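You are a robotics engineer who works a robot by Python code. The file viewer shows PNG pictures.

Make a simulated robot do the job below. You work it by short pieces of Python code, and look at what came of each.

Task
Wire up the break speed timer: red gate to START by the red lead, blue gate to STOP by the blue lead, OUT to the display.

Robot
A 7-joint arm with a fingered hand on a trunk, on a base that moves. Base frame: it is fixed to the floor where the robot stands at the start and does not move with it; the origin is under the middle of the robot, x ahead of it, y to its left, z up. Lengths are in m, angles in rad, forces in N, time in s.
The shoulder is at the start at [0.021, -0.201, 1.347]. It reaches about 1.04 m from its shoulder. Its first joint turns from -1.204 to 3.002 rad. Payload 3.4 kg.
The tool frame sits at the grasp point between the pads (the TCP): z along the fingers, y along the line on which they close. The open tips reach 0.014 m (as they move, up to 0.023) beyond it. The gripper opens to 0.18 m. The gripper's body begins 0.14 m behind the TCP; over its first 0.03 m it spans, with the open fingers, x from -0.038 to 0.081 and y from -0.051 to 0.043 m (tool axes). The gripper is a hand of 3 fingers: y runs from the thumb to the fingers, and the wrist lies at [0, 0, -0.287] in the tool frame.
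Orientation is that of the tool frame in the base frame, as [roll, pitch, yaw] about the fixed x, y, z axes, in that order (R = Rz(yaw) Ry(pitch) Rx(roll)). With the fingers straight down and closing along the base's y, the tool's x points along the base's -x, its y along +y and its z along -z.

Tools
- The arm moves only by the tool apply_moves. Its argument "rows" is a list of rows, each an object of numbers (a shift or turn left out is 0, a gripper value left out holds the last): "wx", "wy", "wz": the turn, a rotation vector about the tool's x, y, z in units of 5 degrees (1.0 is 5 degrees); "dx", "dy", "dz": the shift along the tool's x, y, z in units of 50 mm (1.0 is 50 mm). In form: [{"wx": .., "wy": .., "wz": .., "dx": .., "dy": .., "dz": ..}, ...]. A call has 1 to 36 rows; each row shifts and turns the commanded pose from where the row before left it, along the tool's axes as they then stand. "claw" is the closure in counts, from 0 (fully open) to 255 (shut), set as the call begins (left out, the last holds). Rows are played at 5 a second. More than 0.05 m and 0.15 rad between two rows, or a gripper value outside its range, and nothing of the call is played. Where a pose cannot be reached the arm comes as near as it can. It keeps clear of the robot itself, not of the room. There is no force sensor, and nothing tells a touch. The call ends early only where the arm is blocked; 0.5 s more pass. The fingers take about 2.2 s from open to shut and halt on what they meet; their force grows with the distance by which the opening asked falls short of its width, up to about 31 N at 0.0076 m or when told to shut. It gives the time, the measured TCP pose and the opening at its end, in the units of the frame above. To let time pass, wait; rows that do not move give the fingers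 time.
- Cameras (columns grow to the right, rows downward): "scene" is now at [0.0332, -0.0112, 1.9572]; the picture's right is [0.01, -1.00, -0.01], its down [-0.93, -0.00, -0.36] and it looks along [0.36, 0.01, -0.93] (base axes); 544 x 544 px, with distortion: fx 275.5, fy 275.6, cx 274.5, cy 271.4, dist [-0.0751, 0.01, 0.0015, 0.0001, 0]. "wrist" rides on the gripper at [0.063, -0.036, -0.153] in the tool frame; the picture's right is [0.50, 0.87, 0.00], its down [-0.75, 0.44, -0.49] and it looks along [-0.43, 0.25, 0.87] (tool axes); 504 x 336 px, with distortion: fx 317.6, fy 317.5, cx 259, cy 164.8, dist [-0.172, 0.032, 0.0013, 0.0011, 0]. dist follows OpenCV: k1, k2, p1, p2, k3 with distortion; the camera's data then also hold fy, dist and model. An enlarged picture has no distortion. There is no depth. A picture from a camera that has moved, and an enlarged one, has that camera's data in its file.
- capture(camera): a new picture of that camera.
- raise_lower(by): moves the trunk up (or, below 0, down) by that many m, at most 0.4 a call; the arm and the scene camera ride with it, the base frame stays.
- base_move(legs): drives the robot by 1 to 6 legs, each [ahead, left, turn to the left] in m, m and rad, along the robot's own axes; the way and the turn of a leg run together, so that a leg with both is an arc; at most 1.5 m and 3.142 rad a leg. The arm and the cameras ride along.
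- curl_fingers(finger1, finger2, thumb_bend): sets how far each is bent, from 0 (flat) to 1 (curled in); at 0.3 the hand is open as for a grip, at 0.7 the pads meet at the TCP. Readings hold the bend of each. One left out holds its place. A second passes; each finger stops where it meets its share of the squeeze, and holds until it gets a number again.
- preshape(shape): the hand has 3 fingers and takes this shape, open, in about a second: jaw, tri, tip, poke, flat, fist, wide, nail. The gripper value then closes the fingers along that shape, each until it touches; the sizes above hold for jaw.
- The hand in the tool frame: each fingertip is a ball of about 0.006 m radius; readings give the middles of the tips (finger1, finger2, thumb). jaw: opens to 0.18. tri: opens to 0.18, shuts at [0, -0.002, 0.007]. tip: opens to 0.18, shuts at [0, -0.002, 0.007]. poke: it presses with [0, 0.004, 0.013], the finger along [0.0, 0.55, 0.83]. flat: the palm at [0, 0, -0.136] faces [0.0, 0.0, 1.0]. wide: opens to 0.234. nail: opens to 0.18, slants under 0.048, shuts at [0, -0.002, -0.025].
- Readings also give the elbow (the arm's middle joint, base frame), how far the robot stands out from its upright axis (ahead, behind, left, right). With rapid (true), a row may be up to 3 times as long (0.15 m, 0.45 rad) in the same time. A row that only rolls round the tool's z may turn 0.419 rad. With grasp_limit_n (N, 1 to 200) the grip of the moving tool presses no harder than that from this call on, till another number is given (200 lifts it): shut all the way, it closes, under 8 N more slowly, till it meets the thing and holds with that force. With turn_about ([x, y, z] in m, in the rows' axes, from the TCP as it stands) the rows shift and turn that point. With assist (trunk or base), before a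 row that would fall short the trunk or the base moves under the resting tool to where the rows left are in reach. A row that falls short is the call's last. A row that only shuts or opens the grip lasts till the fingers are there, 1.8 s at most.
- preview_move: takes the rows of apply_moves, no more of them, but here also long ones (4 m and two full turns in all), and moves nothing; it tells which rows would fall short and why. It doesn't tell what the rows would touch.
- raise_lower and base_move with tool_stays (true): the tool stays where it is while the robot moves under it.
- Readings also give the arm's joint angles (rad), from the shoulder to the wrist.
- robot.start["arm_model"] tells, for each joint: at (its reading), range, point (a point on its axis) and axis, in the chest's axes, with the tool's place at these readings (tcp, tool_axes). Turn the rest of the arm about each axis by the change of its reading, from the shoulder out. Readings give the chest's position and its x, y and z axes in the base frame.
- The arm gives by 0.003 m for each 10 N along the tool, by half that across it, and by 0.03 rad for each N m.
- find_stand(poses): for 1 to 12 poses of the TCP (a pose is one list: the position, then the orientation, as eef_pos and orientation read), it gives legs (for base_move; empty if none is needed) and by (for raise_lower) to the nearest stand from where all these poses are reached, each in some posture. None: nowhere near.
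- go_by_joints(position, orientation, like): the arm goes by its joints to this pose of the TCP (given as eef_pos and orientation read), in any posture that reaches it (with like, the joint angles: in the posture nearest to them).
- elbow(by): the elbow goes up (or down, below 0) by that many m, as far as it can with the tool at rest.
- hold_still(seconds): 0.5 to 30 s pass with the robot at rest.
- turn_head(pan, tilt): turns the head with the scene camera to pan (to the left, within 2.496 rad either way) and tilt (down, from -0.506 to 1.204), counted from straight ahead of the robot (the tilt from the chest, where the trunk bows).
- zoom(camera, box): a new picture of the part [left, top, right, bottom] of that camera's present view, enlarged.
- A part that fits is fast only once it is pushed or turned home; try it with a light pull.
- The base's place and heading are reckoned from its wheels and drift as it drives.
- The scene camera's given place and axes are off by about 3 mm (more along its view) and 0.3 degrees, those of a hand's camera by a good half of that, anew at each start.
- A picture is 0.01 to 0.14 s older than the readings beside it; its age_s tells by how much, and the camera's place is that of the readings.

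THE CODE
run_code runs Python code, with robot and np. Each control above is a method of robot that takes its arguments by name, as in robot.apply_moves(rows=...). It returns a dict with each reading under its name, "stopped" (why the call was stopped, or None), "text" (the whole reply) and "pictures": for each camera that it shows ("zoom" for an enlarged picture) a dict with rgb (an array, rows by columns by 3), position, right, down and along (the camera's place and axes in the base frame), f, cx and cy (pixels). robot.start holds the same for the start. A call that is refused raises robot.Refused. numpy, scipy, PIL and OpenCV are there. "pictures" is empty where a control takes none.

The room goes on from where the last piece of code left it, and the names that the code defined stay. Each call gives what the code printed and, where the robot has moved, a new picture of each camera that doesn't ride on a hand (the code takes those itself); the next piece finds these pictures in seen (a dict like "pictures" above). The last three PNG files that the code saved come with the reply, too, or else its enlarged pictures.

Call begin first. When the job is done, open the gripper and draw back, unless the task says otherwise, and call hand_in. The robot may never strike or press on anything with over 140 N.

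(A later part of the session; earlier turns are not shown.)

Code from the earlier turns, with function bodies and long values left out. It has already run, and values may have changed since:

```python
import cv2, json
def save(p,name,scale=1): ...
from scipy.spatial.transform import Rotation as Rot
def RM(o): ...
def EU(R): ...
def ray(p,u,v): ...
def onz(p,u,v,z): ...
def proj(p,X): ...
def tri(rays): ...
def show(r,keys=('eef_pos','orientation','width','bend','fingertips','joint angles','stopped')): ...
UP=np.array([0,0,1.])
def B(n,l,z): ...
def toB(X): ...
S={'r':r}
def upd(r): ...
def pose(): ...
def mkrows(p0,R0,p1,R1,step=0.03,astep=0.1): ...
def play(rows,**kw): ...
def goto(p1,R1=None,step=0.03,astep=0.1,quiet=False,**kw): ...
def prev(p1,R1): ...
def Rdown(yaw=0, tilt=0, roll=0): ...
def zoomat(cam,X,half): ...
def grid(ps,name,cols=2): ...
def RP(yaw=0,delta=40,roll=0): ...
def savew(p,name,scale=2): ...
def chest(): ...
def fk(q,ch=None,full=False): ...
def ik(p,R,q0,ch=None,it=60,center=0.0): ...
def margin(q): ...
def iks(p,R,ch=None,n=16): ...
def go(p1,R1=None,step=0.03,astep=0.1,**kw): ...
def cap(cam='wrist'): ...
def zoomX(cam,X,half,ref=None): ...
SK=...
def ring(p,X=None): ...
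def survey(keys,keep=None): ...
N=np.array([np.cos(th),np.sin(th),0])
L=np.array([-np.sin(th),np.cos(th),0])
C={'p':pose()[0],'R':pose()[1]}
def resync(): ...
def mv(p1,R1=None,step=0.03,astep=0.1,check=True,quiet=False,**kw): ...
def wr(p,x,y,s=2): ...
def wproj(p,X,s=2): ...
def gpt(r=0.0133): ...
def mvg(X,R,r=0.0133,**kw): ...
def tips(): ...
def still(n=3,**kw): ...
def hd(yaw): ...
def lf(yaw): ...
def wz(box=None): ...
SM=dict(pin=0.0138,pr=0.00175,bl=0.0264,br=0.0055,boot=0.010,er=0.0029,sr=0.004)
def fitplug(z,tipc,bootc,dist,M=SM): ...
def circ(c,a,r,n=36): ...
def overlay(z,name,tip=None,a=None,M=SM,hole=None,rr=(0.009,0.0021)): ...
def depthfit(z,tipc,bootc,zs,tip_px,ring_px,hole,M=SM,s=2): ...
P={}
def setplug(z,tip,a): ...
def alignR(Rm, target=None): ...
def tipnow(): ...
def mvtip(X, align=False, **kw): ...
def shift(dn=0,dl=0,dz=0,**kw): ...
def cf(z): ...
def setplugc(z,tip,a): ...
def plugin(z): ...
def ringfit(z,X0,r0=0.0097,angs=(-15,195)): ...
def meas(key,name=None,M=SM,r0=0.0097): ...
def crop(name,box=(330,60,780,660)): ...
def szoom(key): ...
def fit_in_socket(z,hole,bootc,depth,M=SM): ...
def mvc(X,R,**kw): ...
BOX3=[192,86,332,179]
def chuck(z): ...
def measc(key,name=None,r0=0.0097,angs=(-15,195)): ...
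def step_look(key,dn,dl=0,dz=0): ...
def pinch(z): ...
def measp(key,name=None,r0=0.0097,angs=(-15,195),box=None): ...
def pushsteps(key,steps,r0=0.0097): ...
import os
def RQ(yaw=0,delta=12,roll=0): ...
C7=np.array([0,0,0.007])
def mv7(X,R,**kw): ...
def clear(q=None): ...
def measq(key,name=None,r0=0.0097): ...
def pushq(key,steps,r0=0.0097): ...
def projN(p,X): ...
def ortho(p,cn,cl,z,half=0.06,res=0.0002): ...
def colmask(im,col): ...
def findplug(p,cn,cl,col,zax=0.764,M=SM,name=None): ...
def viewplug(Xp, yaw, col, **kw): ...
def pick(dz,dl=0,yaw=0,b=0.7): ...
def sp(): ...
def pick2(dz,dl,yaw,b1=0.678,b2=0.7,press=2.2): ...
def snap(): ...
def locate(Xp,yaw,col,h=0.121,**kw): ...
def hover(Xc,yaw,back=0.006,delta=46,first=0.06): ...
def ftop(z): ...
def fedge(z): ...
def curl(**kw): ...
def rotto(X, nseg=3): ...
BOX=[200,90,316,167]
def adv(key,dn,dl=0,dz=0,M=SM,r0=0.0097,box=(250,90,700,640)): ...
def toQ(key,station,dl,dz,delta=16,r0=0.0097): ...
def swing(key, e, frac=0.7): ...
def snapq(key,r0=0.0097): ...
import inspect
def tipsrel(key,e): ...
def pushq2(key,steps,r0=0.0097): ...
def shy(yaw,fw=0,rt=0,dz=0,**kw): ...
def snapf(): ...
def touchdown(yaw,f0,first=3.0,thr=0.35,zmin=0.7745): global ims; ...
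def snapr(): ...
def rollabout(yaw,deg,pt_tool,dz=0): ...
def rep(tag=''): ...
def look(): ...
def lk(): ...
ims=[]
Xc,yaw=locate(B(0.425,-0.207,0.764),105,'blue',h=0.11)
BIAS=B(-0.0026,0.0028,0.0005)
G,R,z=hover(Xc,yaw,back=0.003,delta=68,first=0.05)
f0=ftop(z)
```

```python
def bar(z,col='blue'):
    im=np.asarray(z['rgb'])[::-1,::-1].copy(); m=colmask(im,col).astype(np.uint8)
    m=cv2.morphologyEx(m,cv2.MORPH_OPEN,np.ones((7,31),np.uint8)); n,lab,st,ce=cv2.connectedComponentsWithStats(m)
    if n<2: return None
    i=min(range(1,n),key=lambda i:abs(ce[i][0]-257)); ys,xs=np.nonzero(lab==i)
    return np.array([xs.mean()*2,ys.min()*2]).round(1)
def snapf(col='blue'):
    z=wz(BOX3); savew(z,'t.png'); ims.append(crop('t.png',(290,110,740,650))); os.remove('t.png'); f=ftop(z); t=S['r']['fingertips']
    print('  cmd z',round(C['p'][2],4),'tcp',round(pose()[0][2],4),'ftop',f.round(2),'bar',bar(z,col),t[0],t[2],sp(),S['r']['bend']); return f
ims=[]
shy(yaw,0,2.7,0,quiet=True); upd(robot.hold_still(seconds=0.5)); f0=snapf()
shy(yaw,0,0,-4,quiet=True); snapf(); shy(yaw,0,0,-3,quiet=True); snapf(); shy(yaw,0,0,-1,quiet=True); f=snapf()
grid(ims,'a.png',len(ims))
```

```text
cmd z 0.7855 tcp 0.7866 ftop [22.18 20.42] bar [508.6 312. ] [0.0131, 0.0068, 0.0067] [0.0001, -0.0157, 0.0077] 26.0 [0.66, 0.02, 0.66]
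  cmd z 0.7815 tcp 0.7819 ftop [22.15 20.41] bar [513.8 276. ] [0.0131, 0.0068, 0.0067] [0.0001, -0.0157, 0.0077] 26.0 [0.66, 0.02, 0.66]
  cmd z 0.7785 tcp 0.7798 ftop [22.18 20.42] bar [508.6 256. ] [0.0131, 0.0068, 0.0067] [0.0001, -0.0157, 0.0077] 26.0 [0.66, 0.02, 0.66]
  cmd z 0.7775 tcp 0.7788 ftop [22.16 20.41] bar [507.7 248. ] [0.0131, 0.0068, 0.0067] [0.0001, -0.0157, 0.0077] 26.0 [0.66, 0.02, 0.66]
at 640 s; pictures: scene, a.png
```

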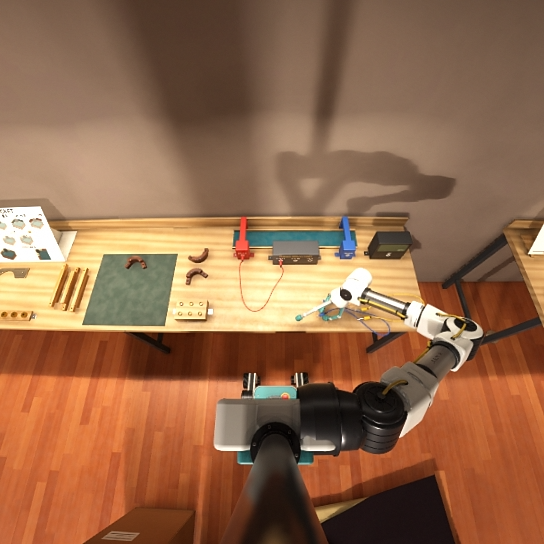

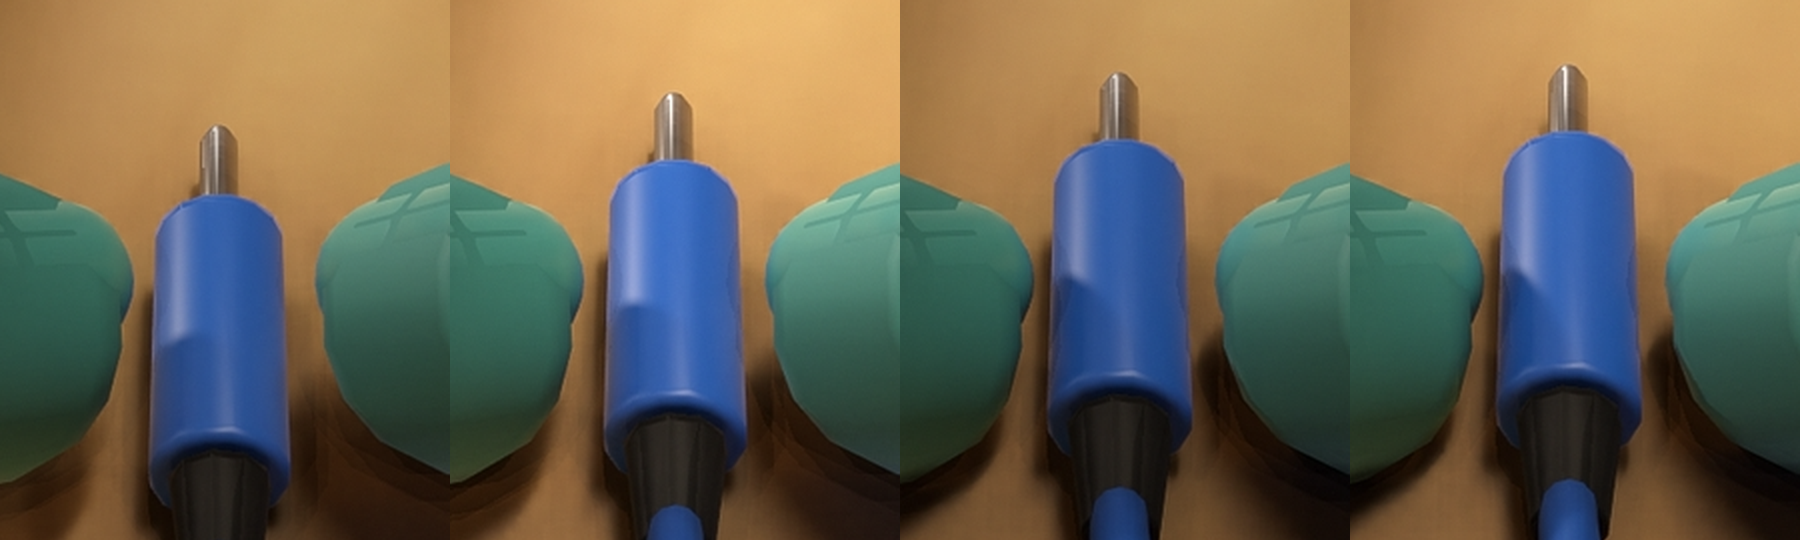

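```python
ims=[]
for i in range(5):
    shy(yaw,0,-0.4 if i==0 else 0,-0.5,quiet=True); f=snapf()
    if (np.abs(f-f0)>0.1).any(): break
grid(ims[-4:],'a.png',min(4,len(ims))); print(f-f0)
```

```text
cmd z 0.777 tcp 0.7781 ftop [22.17 20.28] bar [514. 650.] [0.0131, 0.0068, 0.0067] [0.0003, -0.0152, 0.0072] 25.5 [0.66, 0.02, 0.66]
[-0.011  -0.1388]
at 641 s; pictures: scene, a.png
```

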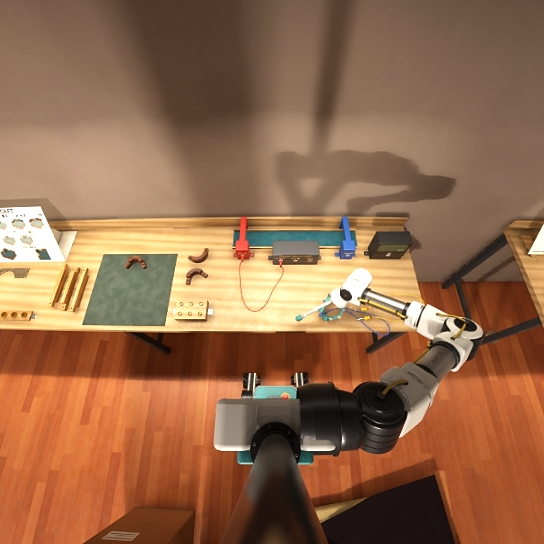

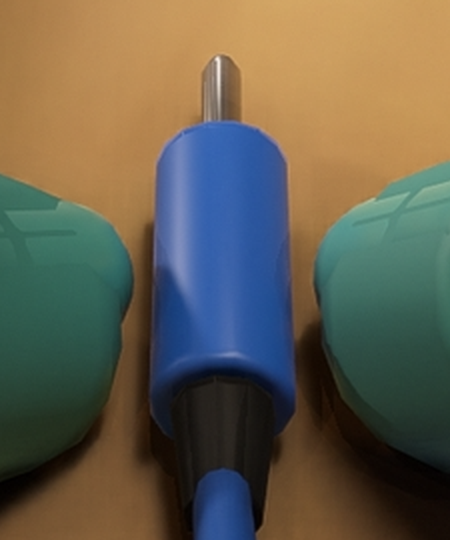

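```python
ims=[]
curl(finger1=0.672,thumb_bend=0.672); snapf()
curl(finger1=0.682,thumb_bend=0.682); snapf()
grid(ims,'a.png',len(ims))
```

```text
cmd z 0.777 tcp 0.7778 ftop [21.2  18.98] bar [508.3 228. ] [0.0118, 0.0069, 0.0068] [0.0003, -0.0131, 0.0084] 23.1 [0.67, 0.02, 0.67]
  cmd z 0.777 tcp 0.7768 ftop [20.24 18.24] bar [510. 628.] [0.009, 0.0052, 0.0067] [0.0006, -0.0124, 0.0067] 19.5 [0.68, 0.02, 0.67]
at 643 s; pictures: scene, a.png
```

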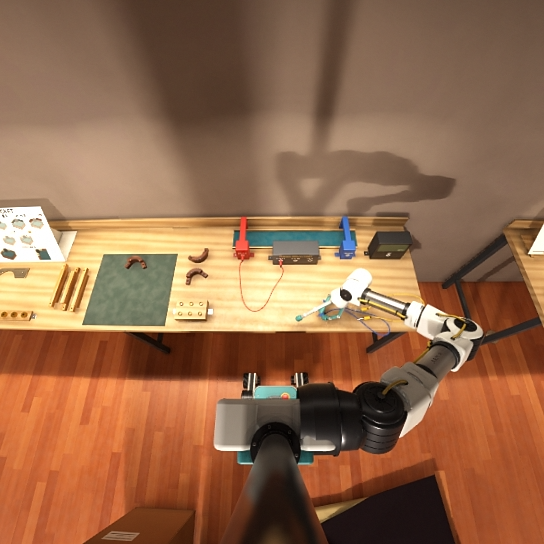

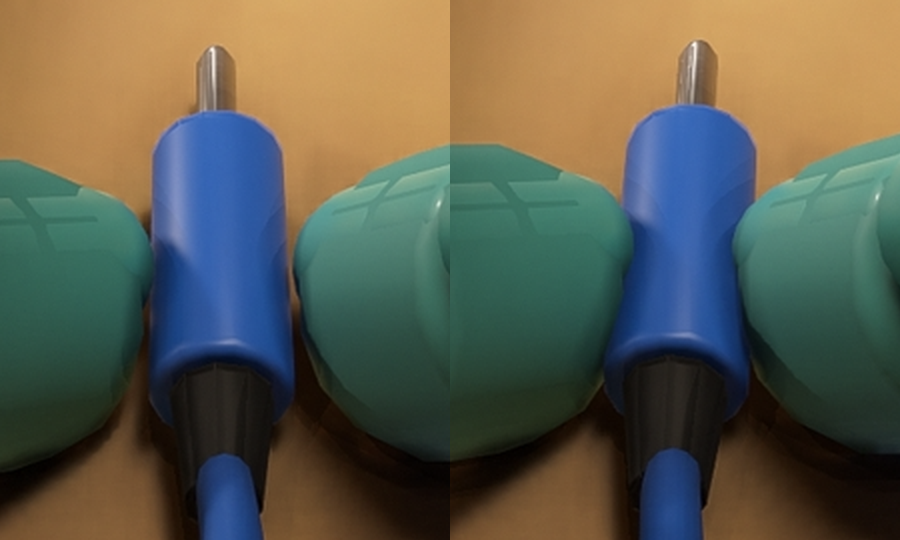

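```python
ims=[]
curl(finger1=0.692,thumb_bend=0.692); snapf()
shy(yaw,0,0,3,step=0.0015,quiet=True); snapf()
shy(yaw,0,0,4,step=0.002,quiet=True); snapf()
upd(robot.hold_still(seconds=1.0)); snapf()
grid(ims,'a.png',len(ims))
```

```text
cmd z 0.777 tcp 0.7773 ftop [18.8  17.41] bar [508.1 212. ] [0.0089, 0.0073, 0.0089] [0.0001, -0.0104, 0.0079] 19.8 [0.68, 0.02, 0.69]
  cmd z 0.78 tcp 0.7791 ftop [19.29 17.55] bar [498.7 218. ] [0.0089, 0.0073, 0.0089] [0.0001, -0.0104, 0.0079] 19.8 [0.67, 0.02, 0.7]
  cmd z 0.784 tcp 0.7843 ftop [19.28 17.55] bar [498.7 218. ] [0.0089, 0.0073, 0.0089] [0.0001, -0.0104, 0.0079] 19.8 [0.67, 0.02, 0.7]
  cmd z 0.784 tcp 0.7847 ftop [19.32 17.59] bar [498.6 218. ] [0.0089, 0.0073, 0.0089] [0.0001, -0.0104, 0.0079] 19.8 [0.67, 0.02, 0.7]
at 647 s; pictures: scene, a.png
```

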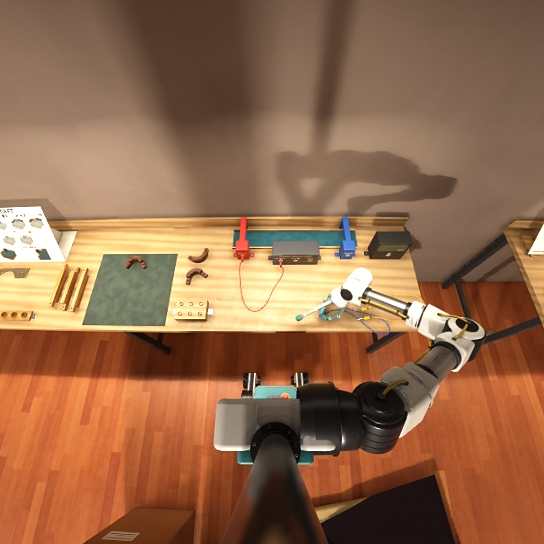

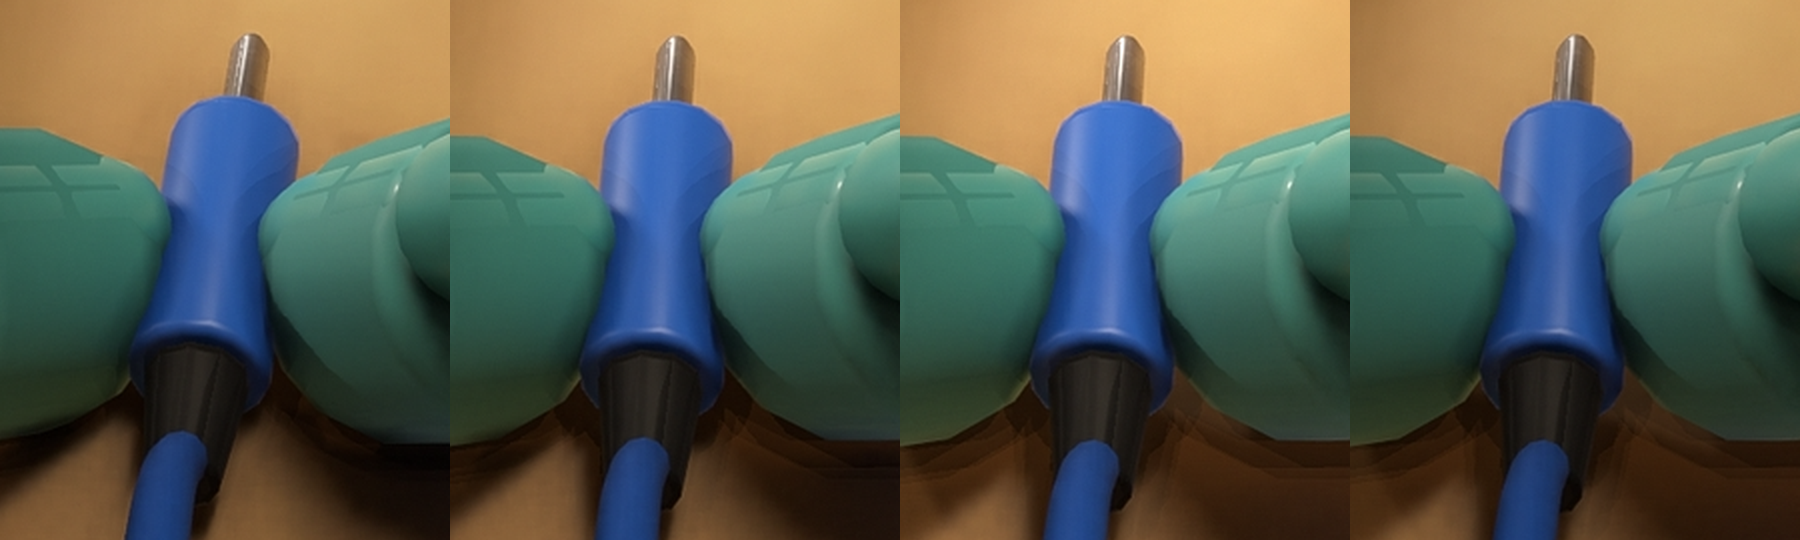

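```python
def gnow(): return C['p']+C['R']@gpt()
def carry(n,l,z,yw,delta,step=0.008,astep=0.05):
    mvg(B(n,l,z)-BIAS,RP(yw,delta),step=step,astep=astep); snapf()
ims=[]
carry(0.44,-0.20,0.785,95,68)
carry(0.47,-0.175,0.79,70,68)
carry(0.50,-0.15,0.80,45,68)
grid(ims,'a.png',len(ims)); print(tips())
zs=zoomX('scene',B(0.46,-0.33,0.76),60); save(zs,'b.png',2)
```

```text
at [ 0.4401 -0.1943  0.7943] err mm [-2.1  5.   0.8] ang [0.46 0.45 0.04] q [ 0.94  1.05 -1.54  1.96  1.35 -0.93 -1.85] w 0.0041
  cmd z 0.7935 tcp 0.7943 ftop [22.09 17.47] bar [498.8 214. ] [0.0089, 0.0073, 0.0089] [0.0001, -0.0104, 0.0079] 19.8 [0.67, 0.02, 0.7]
at [ 0.47   -0.1693  0.7979] err mm [-3.9  5.1 -0.6] ang [0.34 0.29 0.29] q [ 0.88  1.03 -1.52  2.02  1.07 -0.87 -1.23] w 0.0039
  cmd z 0.7985 tcp 0.7979 ftop [19.32 17.71] bar [498.6 214. ] [0.0089, 0.0073, 0.0089] [0.0001, -0.0104, 0.0079] 19.8 [0.67, 0.02, 0.7]
at [ 0.5027 -0.1458  0.8087] err mm [-2.4  4.5  0.2] ang [ 0.26  0.38 -0.36] q [ 0.78  0.94 -1.44  2.04  0.76 -0.98 -0.62] w 0.0038
  cmd z 0.8085 tcp 0.8087 ftop [19.45 17.41] bar [498. 214.] [0.0089, 0.0073, 0.0089] [0.0001, -0.0104, 0.0079] 19.8 [0.67, 0.02, 0.7]
[[ 0.4947 -0.1384  0.799 ]
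 [ 0.5882 -0.0611  0.8711]
 [ 0.5075 -0.1535  0.7993]]
at 653 s; pictures: scene, a.png, b.png
```

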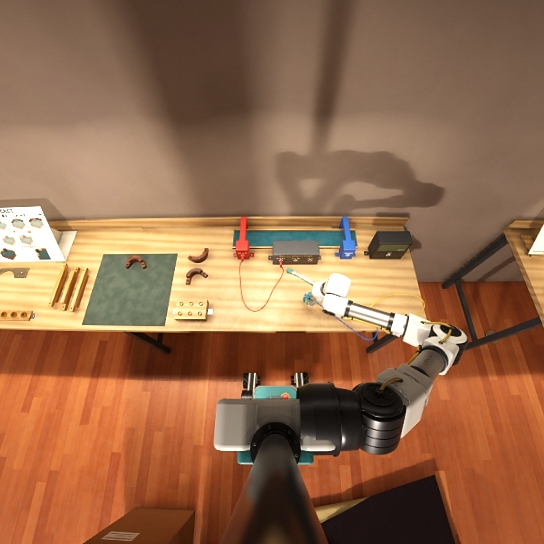

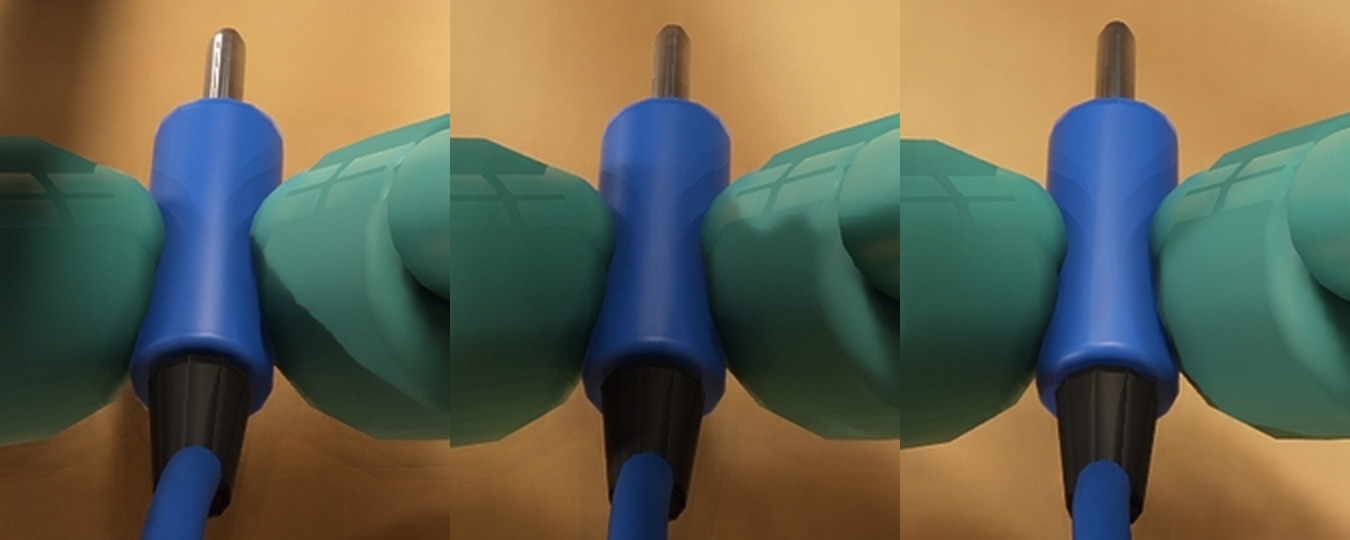

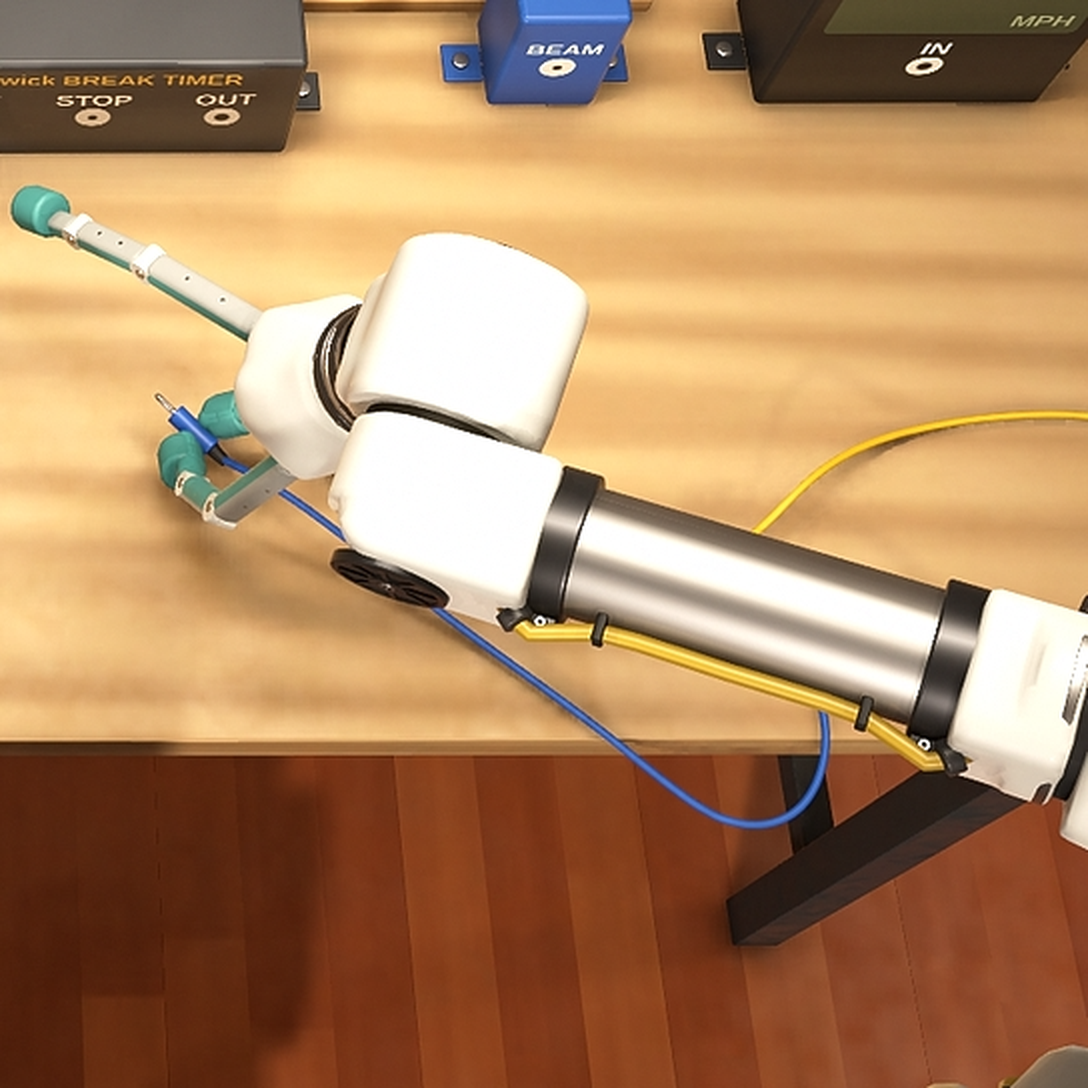

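```python
ims=[]
carry(0.55,-0.12,0.81,20,68,step=0.012,astep=0.07)
carry(0.615,-0.0995,0.815,0,68,step=0.012,astep=0.07)
print(tips(),clear())
z=wz(BOX); savew(z,'a.png')
zs=zoomX('scene',SK['STOP']-N*0.035,25); save(zs,'b.png',2)
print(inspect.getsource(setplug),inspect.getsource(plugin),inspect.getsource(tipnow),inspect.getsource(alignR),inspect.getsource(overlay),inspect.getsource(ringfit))
```

```text
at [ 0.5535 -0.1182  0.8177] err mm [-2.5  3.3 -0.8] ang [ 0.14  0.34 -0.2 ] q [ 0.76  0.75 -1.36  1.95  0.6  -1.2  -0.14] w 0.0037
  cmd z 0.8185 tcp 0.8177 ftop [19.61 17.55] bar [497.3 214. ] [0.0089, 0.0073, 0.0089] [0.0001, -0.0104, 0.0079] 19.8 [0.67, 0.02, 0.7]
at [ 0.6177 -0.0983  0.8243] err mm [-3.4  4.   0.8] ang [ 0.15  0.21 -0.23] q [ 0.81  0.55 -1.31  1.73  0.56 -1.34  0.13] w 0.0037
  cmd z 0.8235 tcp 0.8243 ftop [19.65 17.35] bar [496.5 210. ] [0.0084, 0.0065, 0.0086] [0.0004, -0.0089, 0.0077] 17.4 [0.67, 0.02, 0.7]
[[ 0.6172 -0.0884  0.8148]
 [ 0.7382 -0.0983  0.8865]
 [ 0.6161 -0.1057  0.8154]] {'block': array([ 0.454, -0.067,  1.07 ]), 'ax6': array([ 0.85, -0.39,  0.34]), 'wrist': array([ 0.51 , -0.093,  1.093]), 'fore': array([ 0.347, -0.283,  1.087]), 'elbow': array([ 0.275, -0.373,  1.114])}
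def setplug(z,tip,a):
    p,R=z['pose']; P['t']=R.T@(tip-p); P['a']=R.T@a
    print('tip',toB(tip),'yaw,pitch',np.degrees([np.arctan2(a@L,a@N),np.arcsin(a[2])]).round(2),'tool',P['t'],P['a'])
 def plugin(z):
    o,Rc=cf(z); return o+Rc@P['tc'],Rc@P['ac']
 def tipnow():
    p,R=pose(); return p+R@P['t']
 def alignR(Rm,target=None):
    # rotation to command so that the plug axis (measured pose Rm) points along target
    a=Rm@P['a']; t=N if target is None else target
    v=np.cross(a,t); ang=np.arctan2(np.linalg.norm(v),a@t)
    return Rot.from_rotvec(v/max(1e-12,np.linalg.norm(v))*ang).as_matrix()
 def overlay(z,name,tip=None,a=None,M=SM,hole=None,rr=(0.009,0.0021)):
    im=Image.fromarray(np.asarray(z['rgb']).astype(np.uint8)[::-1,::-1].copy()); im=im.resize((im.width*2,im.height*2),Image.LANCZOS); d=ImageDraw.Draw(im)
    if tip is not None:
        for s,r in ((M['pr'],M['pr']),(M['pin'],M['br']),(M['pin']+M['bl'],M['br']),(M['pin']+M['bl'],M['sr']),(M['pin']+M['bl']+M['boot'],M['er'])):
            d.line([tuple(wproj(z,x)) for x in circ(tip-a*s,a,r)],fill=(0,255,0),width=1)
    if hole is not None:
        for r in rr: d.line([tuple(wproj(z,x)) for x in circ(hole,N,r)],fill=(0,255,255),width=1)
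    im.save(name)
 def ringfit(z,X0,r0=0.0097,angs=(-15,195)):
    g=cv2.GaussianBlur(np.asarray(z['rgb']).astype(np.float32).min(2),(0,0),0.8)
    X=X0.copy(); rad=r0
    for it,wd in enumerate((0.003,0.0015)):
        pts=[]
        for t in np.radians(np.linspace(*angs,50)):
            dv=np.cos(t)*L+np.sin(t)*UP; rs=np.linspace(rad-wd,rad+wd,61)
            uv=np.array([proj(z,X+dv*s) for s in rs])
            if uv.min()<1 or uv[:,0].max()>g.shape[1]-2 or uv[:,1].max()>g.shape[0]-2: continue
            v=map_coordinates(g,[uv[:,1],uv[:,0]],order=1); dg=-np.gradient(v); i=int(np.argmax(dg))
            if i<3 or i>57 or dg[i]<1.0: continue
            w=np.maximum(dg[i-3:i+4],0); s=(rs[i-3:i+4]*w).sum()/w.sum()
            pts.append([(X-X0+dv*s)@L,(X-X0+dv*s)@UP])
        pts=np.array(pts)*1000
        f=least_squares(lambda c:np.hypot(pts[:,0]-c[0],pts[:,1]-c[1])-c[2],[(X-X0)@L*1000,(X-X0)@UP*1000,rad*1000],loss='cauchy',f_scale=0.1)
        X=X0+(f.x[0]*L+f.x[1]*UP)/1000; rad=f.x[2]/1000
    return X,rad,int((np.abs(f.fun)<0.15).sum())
at 657 s; pictures: scene, a.png, b.png
```

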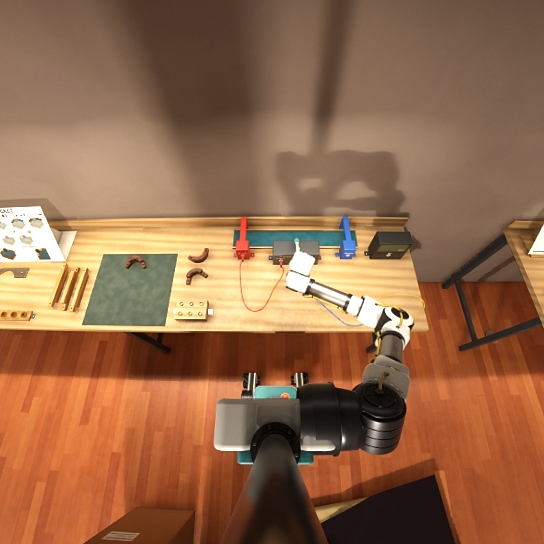

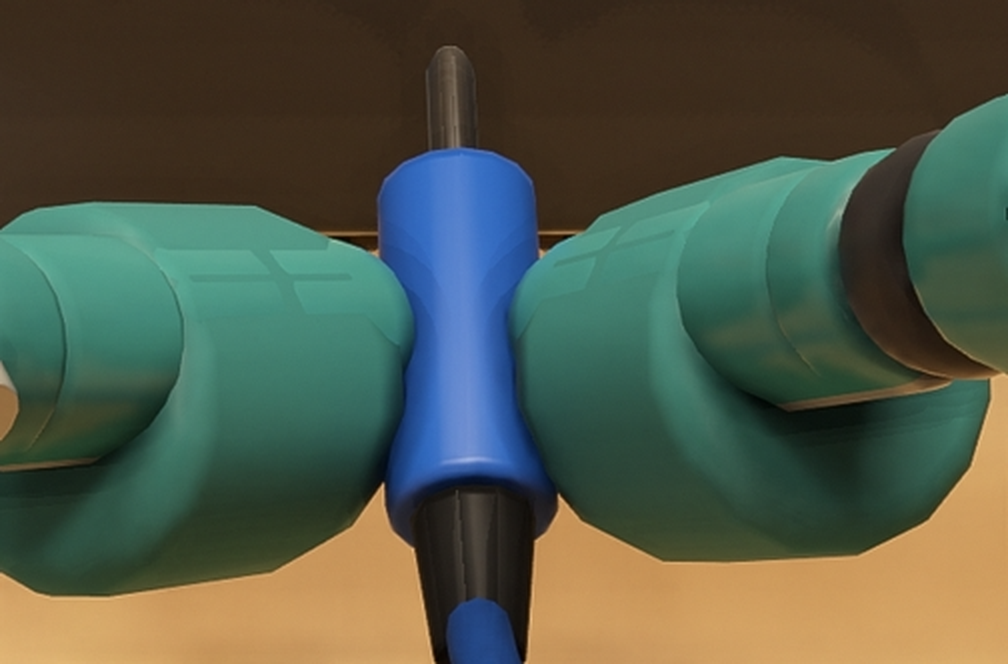

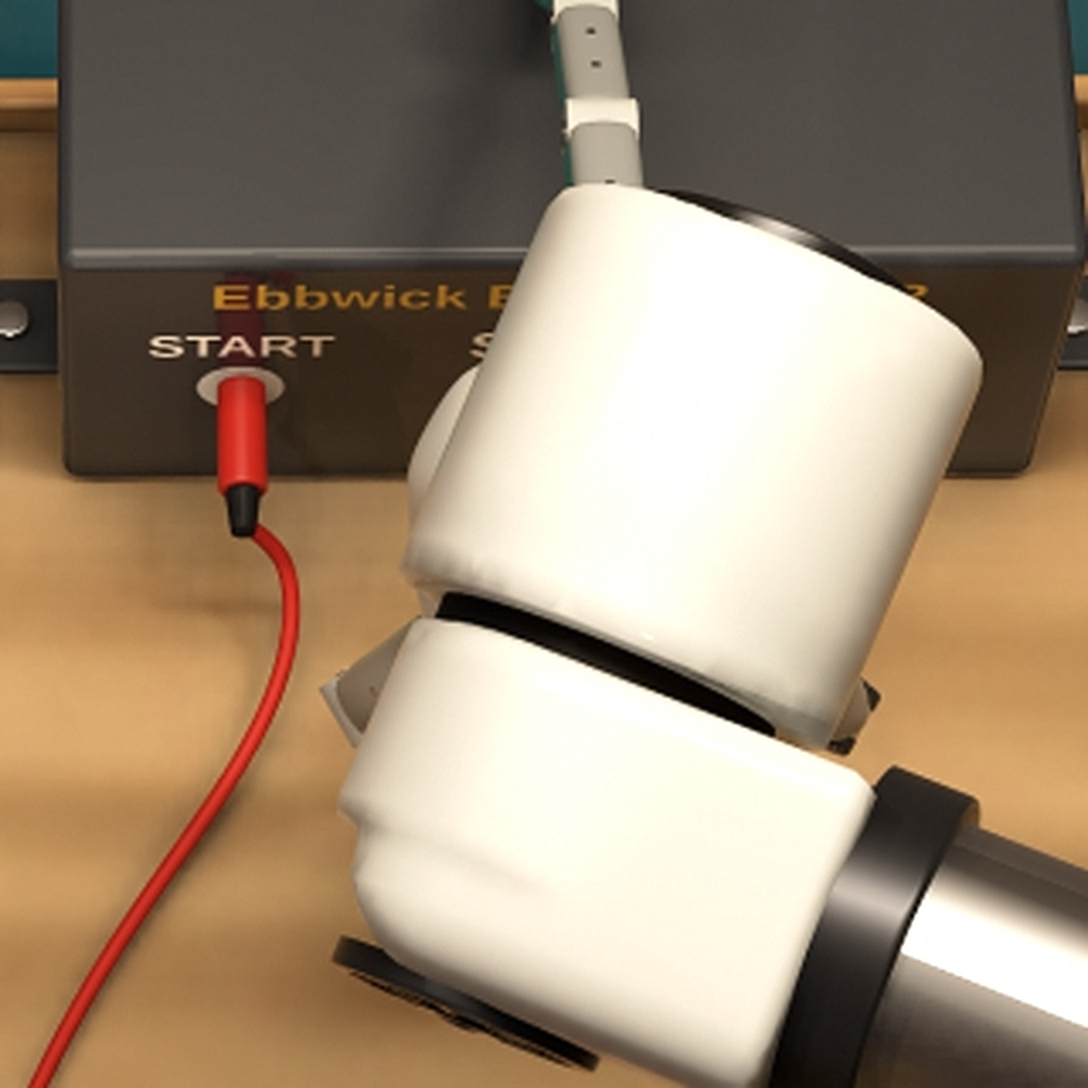

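```python
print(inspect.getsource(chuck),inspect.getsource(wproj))
BOX5=[192,60,332,200]
z=wz([182,66,332,166]); savew(z,'a.png'); print(z['rgb'].shape,z['f'])
```

```text
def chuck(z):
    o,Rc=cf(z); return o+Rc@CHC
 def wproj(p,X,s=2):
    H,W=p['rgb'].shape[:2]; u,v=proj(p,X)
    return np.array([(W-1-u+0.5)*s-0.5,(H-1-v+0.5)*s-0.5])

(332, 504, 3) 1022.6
at 657 s; pictures: a.png
```

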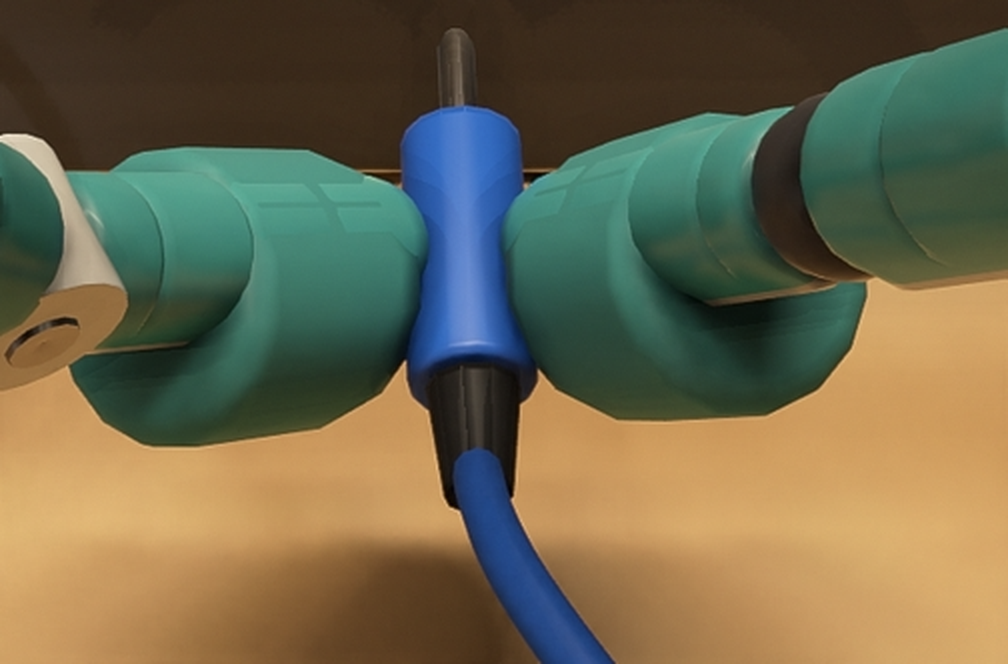

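```python
def pinchfit(z,tc,bc,M=SM,ds=np.arange(0.190,0.212,0.002)):
    p,R=z['pose']; t=np.array(S['r']['fingertips']); g=chuck(z)+R@((t[0]+t[2])/2-C7)
    for d in ds:
        tip,a=fitplug(z,tc,bc,d,M); s=(tip-g)@a; off=tip-a*s-g
        print(round(d,3),'tip',toB(tip).round(4),'yaw,pitch',np.degrees([np.arctan2(a@L,a@N),np.arcsin(a[2])]).round(1),'s',round(s*1000,1),'axis-pinch',(toB(off)*1000).round(1))
pinchfit(z,(455,46),(480,489))
tip,a=fitplug(z,(455,46),(480,489),0.198); overlay(z,'a.png',tip,a)
```

```text
0.19 tip [ 0.6411 -0.0962  0.8191] yaw,pitch [2.7 3.8] s 23.9 axis-pinch [-0.1 -0.1  1.5]
0.192 tip [ 0.6426 -0.0961  0.8178] yaw,pitch [2.8 4.7] s 25.3 axis-pinch [ 0.  -0.1 -0.3]
0.194 tip [ 0.6442 -0.0961  0.8166] yaw,pitch [2.8 5.6] s 26.7 axis-pinch [ 0.2 -0.2 -2.1]
0.196 tip [ 0.6457 -0.0961  0.8153] yaw,pitch [2.8 6.6] s 28.1 axis-pinch [ 0.5 -0.2 -3.9]
0.198 tip [ 0.6472 -0.096   0.8141] yaw,pitch [2.8 7.5] s 29.3 axis-pinch [ 0.8 -0.2 -5.8]
0.2 tip [ 0.6487 -0.096   0.8128] yaw,pitch [2.9 8.5] s 30.6 axis-pinch [ 1.2 -0.3 -7.7]
0.202 tip [ 0.6503 -0.096   0.8116] yaw,pitch [2.9 9.6] s 31.7 axis-pinch [ 1.7 -0.3 -9.7]
0.204 tip [ 0.6518 -0.0959  0.8103] yaw,pitch [ 2.9 10.6] s 32.8 axis-pinch [  2.2  -0.4 -11.8]
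0.206 tip [ 0.6533 -0.0959  0.8091] yaw,pitch [ 3.  11.7] s 33.8 axis-pinch [  2.9  -0.4 -13.8]
0.208 tip [ 0.6549 -0.0959  0.8078] yaw,pitch [ 3.  12.9] s 34.7 axis-pinch [  3.7  -0.4 -16. ]
0.21 tip [ 0.6564 -0.0958  0.8066] yaw,pitch [ 3.  14.1] s 35.5 axis-pinch [  4.6  -0.4 -18.1]
at 657 s; pictures: a.png
```

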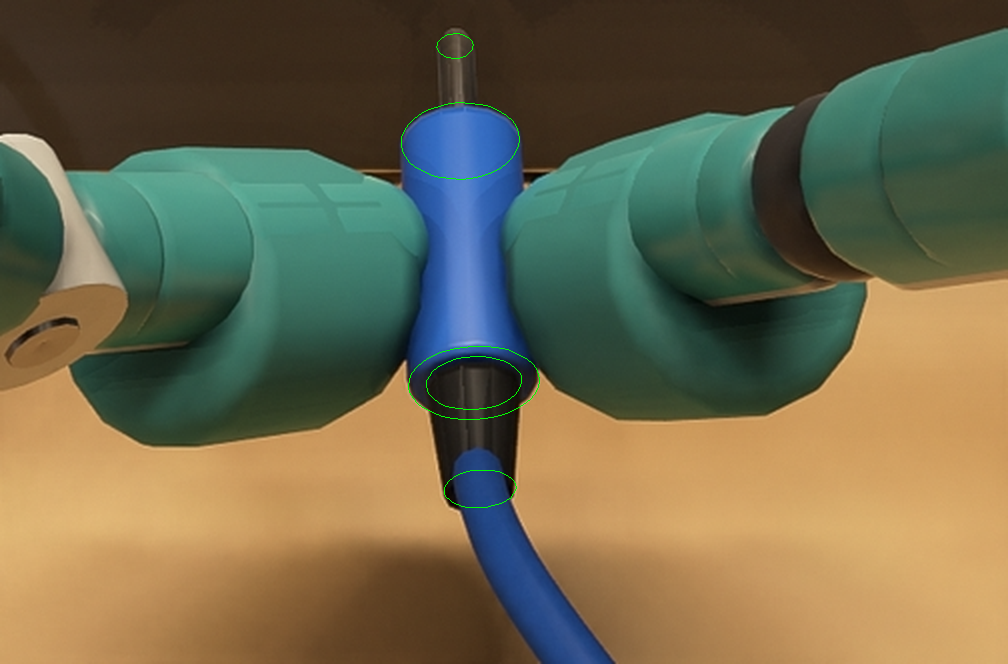

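```python
def rotto(X,nseg=3,pitch=0,yw=0):
    tgt=hd(yw)*np.cos(np.radians(pitch))+UP*np.sin(np.radians(pitch))
    p,R=pose(); dR=alignR(R,tgt); rv=Rot.from_matrix(dR).as_rotvec(); R0=C['R'].copy()
    t0=C['p']+C['R']@P['t']; t1=t0+(X-tipnow())
    for i in range(1,nseg+1):
        R1=Rot.from_rotvec(rv*i/nseg).as_matrix()@R0
        mv(t0+(t1-t0)*i/nseg-R1@P['t'],R1,step=0.012,astep=0.05,quiet=i<nseg)
BOX6=[182,66,332,176]
def meas(key,name=None,M=SM,r0=0.0097,angs=(-50,230)):
    z=wz(BOX6); tip,a=plugin(z); X,rad,n=ringfit(z,SK[key],r0,angs)
    e=toB(X-tip)*1000; z['H']=X
    print('hole - tip (n,l,z) mm',e.round(2),'ring r',round(rad*1000,2),n,'plug yaw,pitch',np.degrees([np.arctan2(a@L,a@N),np.arcsin(a[2])]).round(2))
    if name: overlay(z,name,tip,a,M,hole=X,rr=(rad,0.0021))
    return e,z
tip,a=fitplug(z,(455.5,46),(480,489),0.197); setplugc(z,tip,a)
rotto(SK['STOP']-N*0.009+UP*0.001,2,pitch=2.0); print(tips())
z=wz(BOX6); savew(z,'a.png'); print(z['rgb'].shape)
try: e,z=meas('STOP','b.png')
except Exception as ex: print(ex)
```

```text
tip [ 0.6464 -0.0961  0.8147] yaw,pitch [2.77 7.04] tool [-0.0189  0.0135  0.0196] [-0.8102  0.528   0.2543]
at [ 0.6439 -0.1001  0.818 ] err mm [-3.6  4.2 -0.5] ang [ 0.35  0.36 -0.1 ] q [ 0.87  0.47 -1.28  1.57  0.69 -1.37  0.06] w 0.0002
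[[ 0.6426 -0.0929  0.8099]
 [ 0.7694 -0.1061  0.869 ]
 [ 0.6411 -0.1075  0.8092]]
(332, 504, 3)
hole - tip (n,l,z) mm [8.29 0.87 0.62] ring r 9.6 27 plug yaw,pitch [-0.03  1.86]
at 659 s; pictures: scene, a.png, b.png
```

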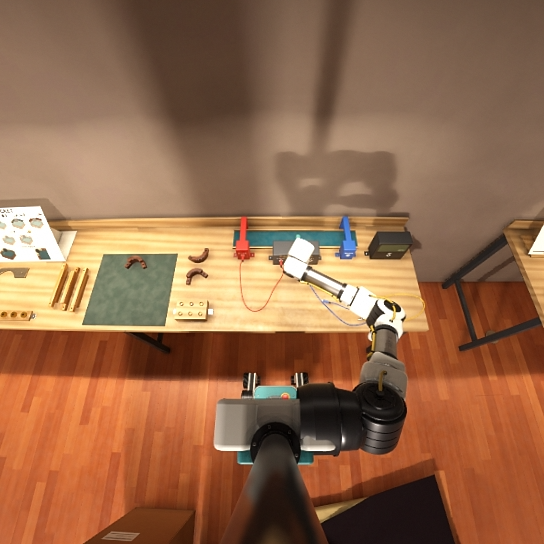

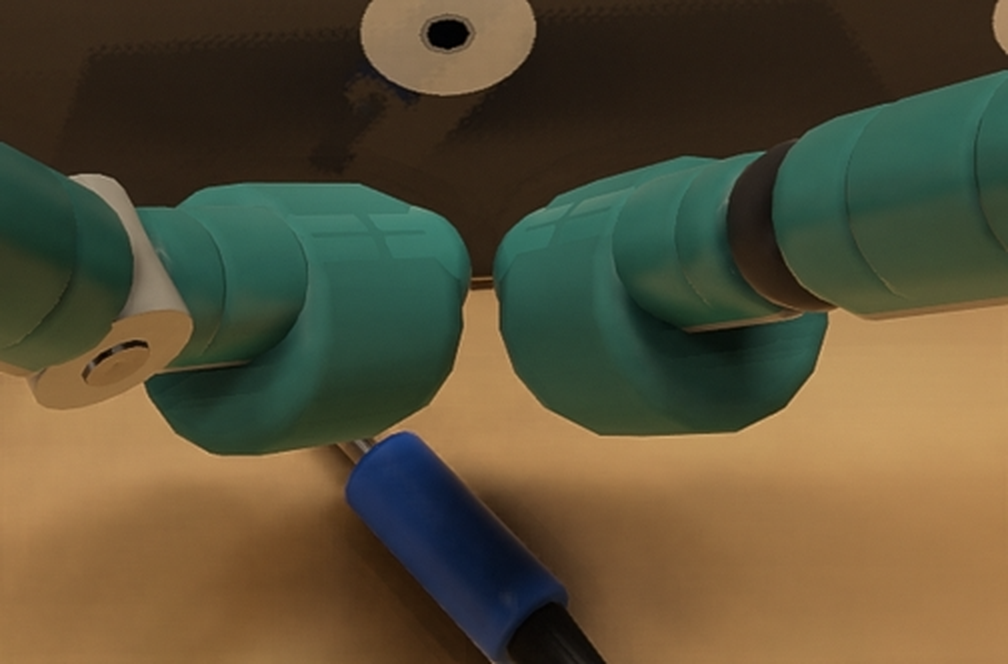

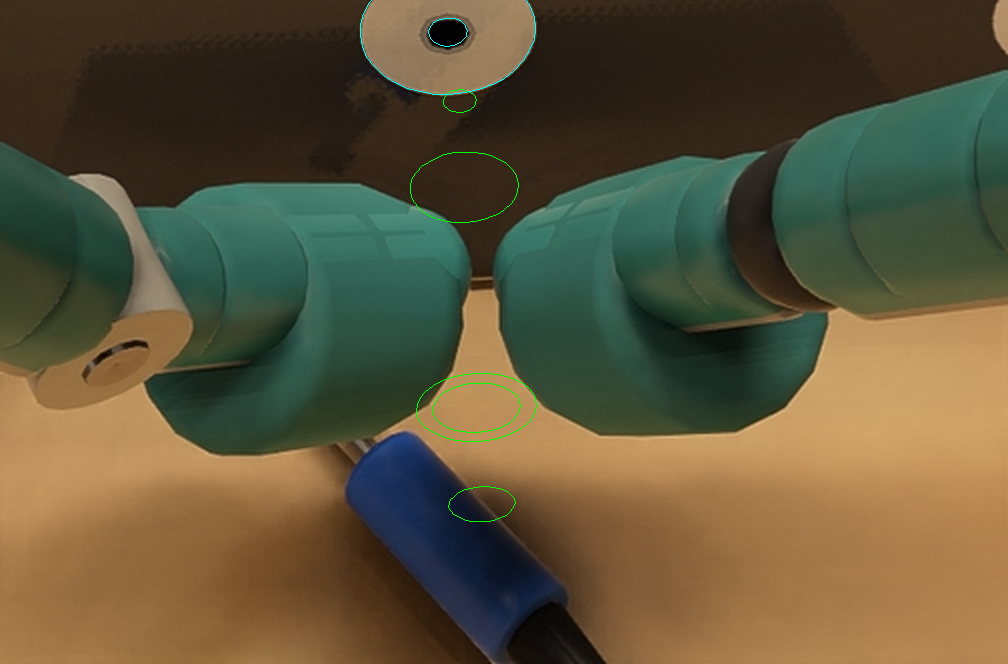

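```python
shift(-30,0,30,step=0.012); still(1,grasp_limit_n=200); curl(finger1=0.662,thumb_bend=0.662)
mv7(B(0.60,0.0,0.95),RP(0,70),step=0.025)
zs=zoomX('scene',B(0.5,-0.30,0.76),70); save(zs,'a.png',2)
savew(cap(),'b.png')
```

```text
at [ 0.6162 -0.0998  0.8478] err mm [-1.2  4.5 -0.7] ang [ 0.35  0.36 -0.21] q [ 0.85  0.53 -1.26  1.73  0.69 -1.45  0.12] w 0.0002
at [0.5952 0.0025 0.9576] err mm [-2.4  2.5  1. ] ang [ 0.21  0.39 -0.13] q [ 0.98  0.37 -1.25  1.87  0.72 -1.7   0.25] w 0.012
at 664 s; pictures: scene, a.png, b.png
```

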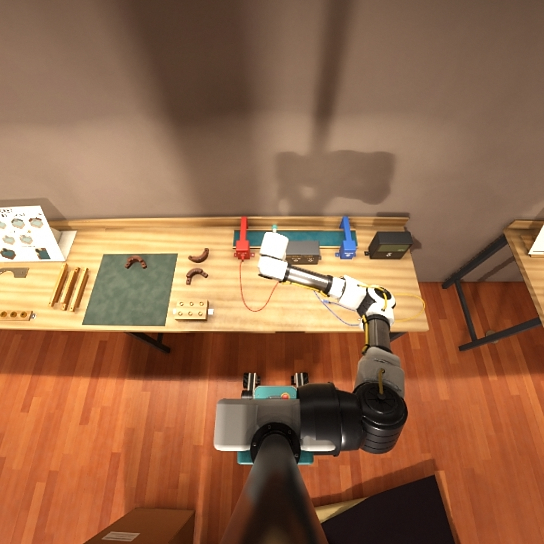

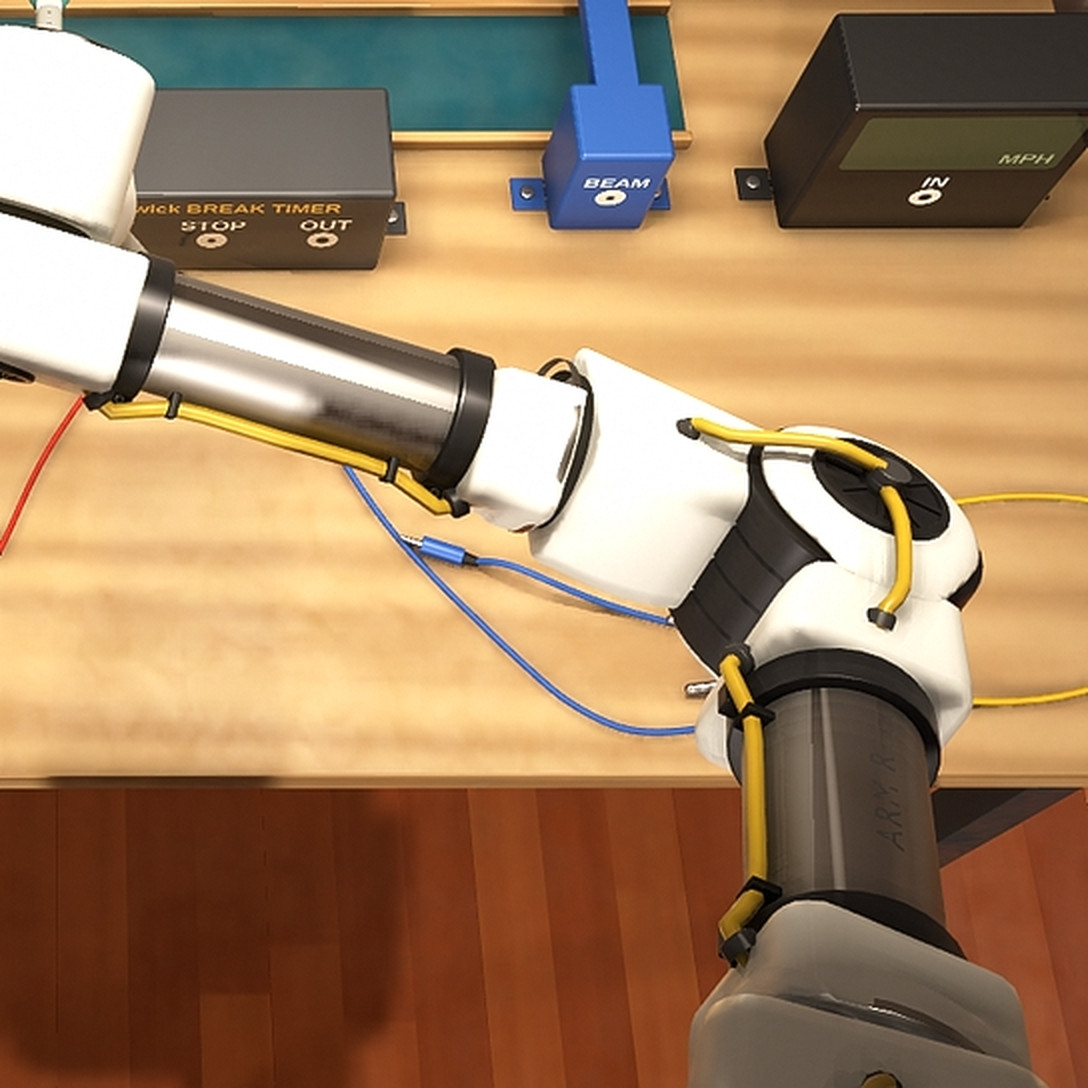

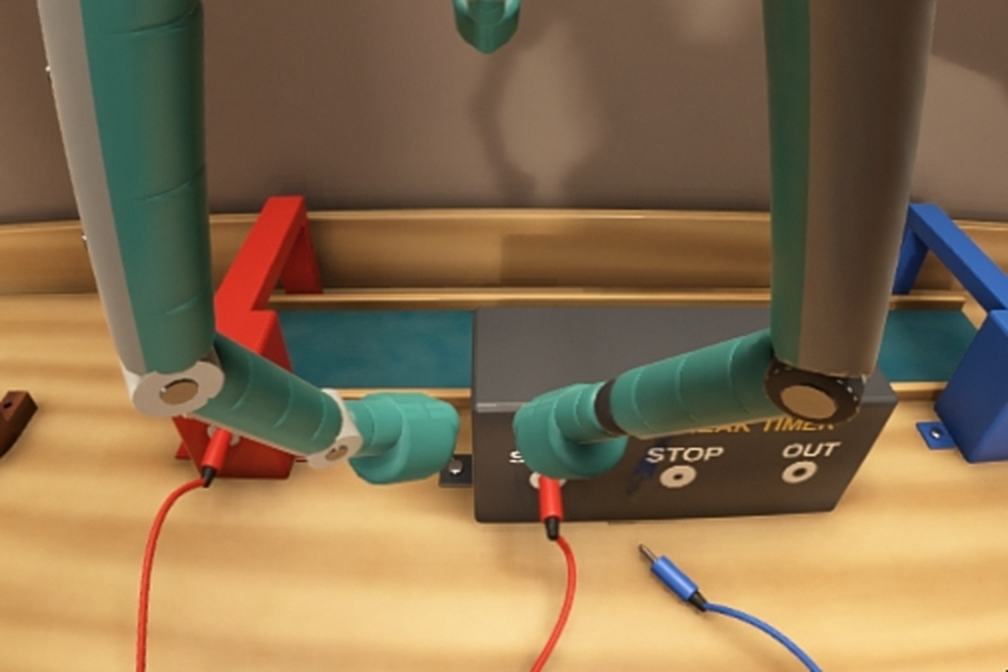

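```python
curl(finger1=0.682,finger2=0.30,thumb_bend=0.682)
mv7(B(0.56,0.0,1.10),RP(30,50),step=0.03)
# tool pointing left (+l), thumb plane horizontal
Rs=np.stack([UP,np.cross(L,UP),L],1); print(np.linalg.det(Rs))
for R_ in (Rs,):
    t=robot.preview_move(rows=mkrows(C['p'],C['R'],B(0.42,0.0,1.40),R_,0.04,0.14)[:36])['text']; print(t[:400])
print(Rs.T@RP(90,0))
```

```text
at [0.5551 0.0012 1.1065] err mm [-1.   3.5  1.1] ang [ 0.34  0.27 -0.18] q [ 1.03  0.67 -1.18  2.35  0.7  -1.5  -0.08] w 0.0032
0.9999999999999999
every row is in reach
fingertips at the last pose, as now bent (base frame): [[0.36, 0.226, 1.41], [0.396, 0.248, 1.317], [0.345, 0.219, 1.401]]
[[-0.866  0.5   -0.   ]
 [-0.5   -0.866  0.   ]
 [-0.     0.     1.   ]]
at 667 s; pictures: scene
```

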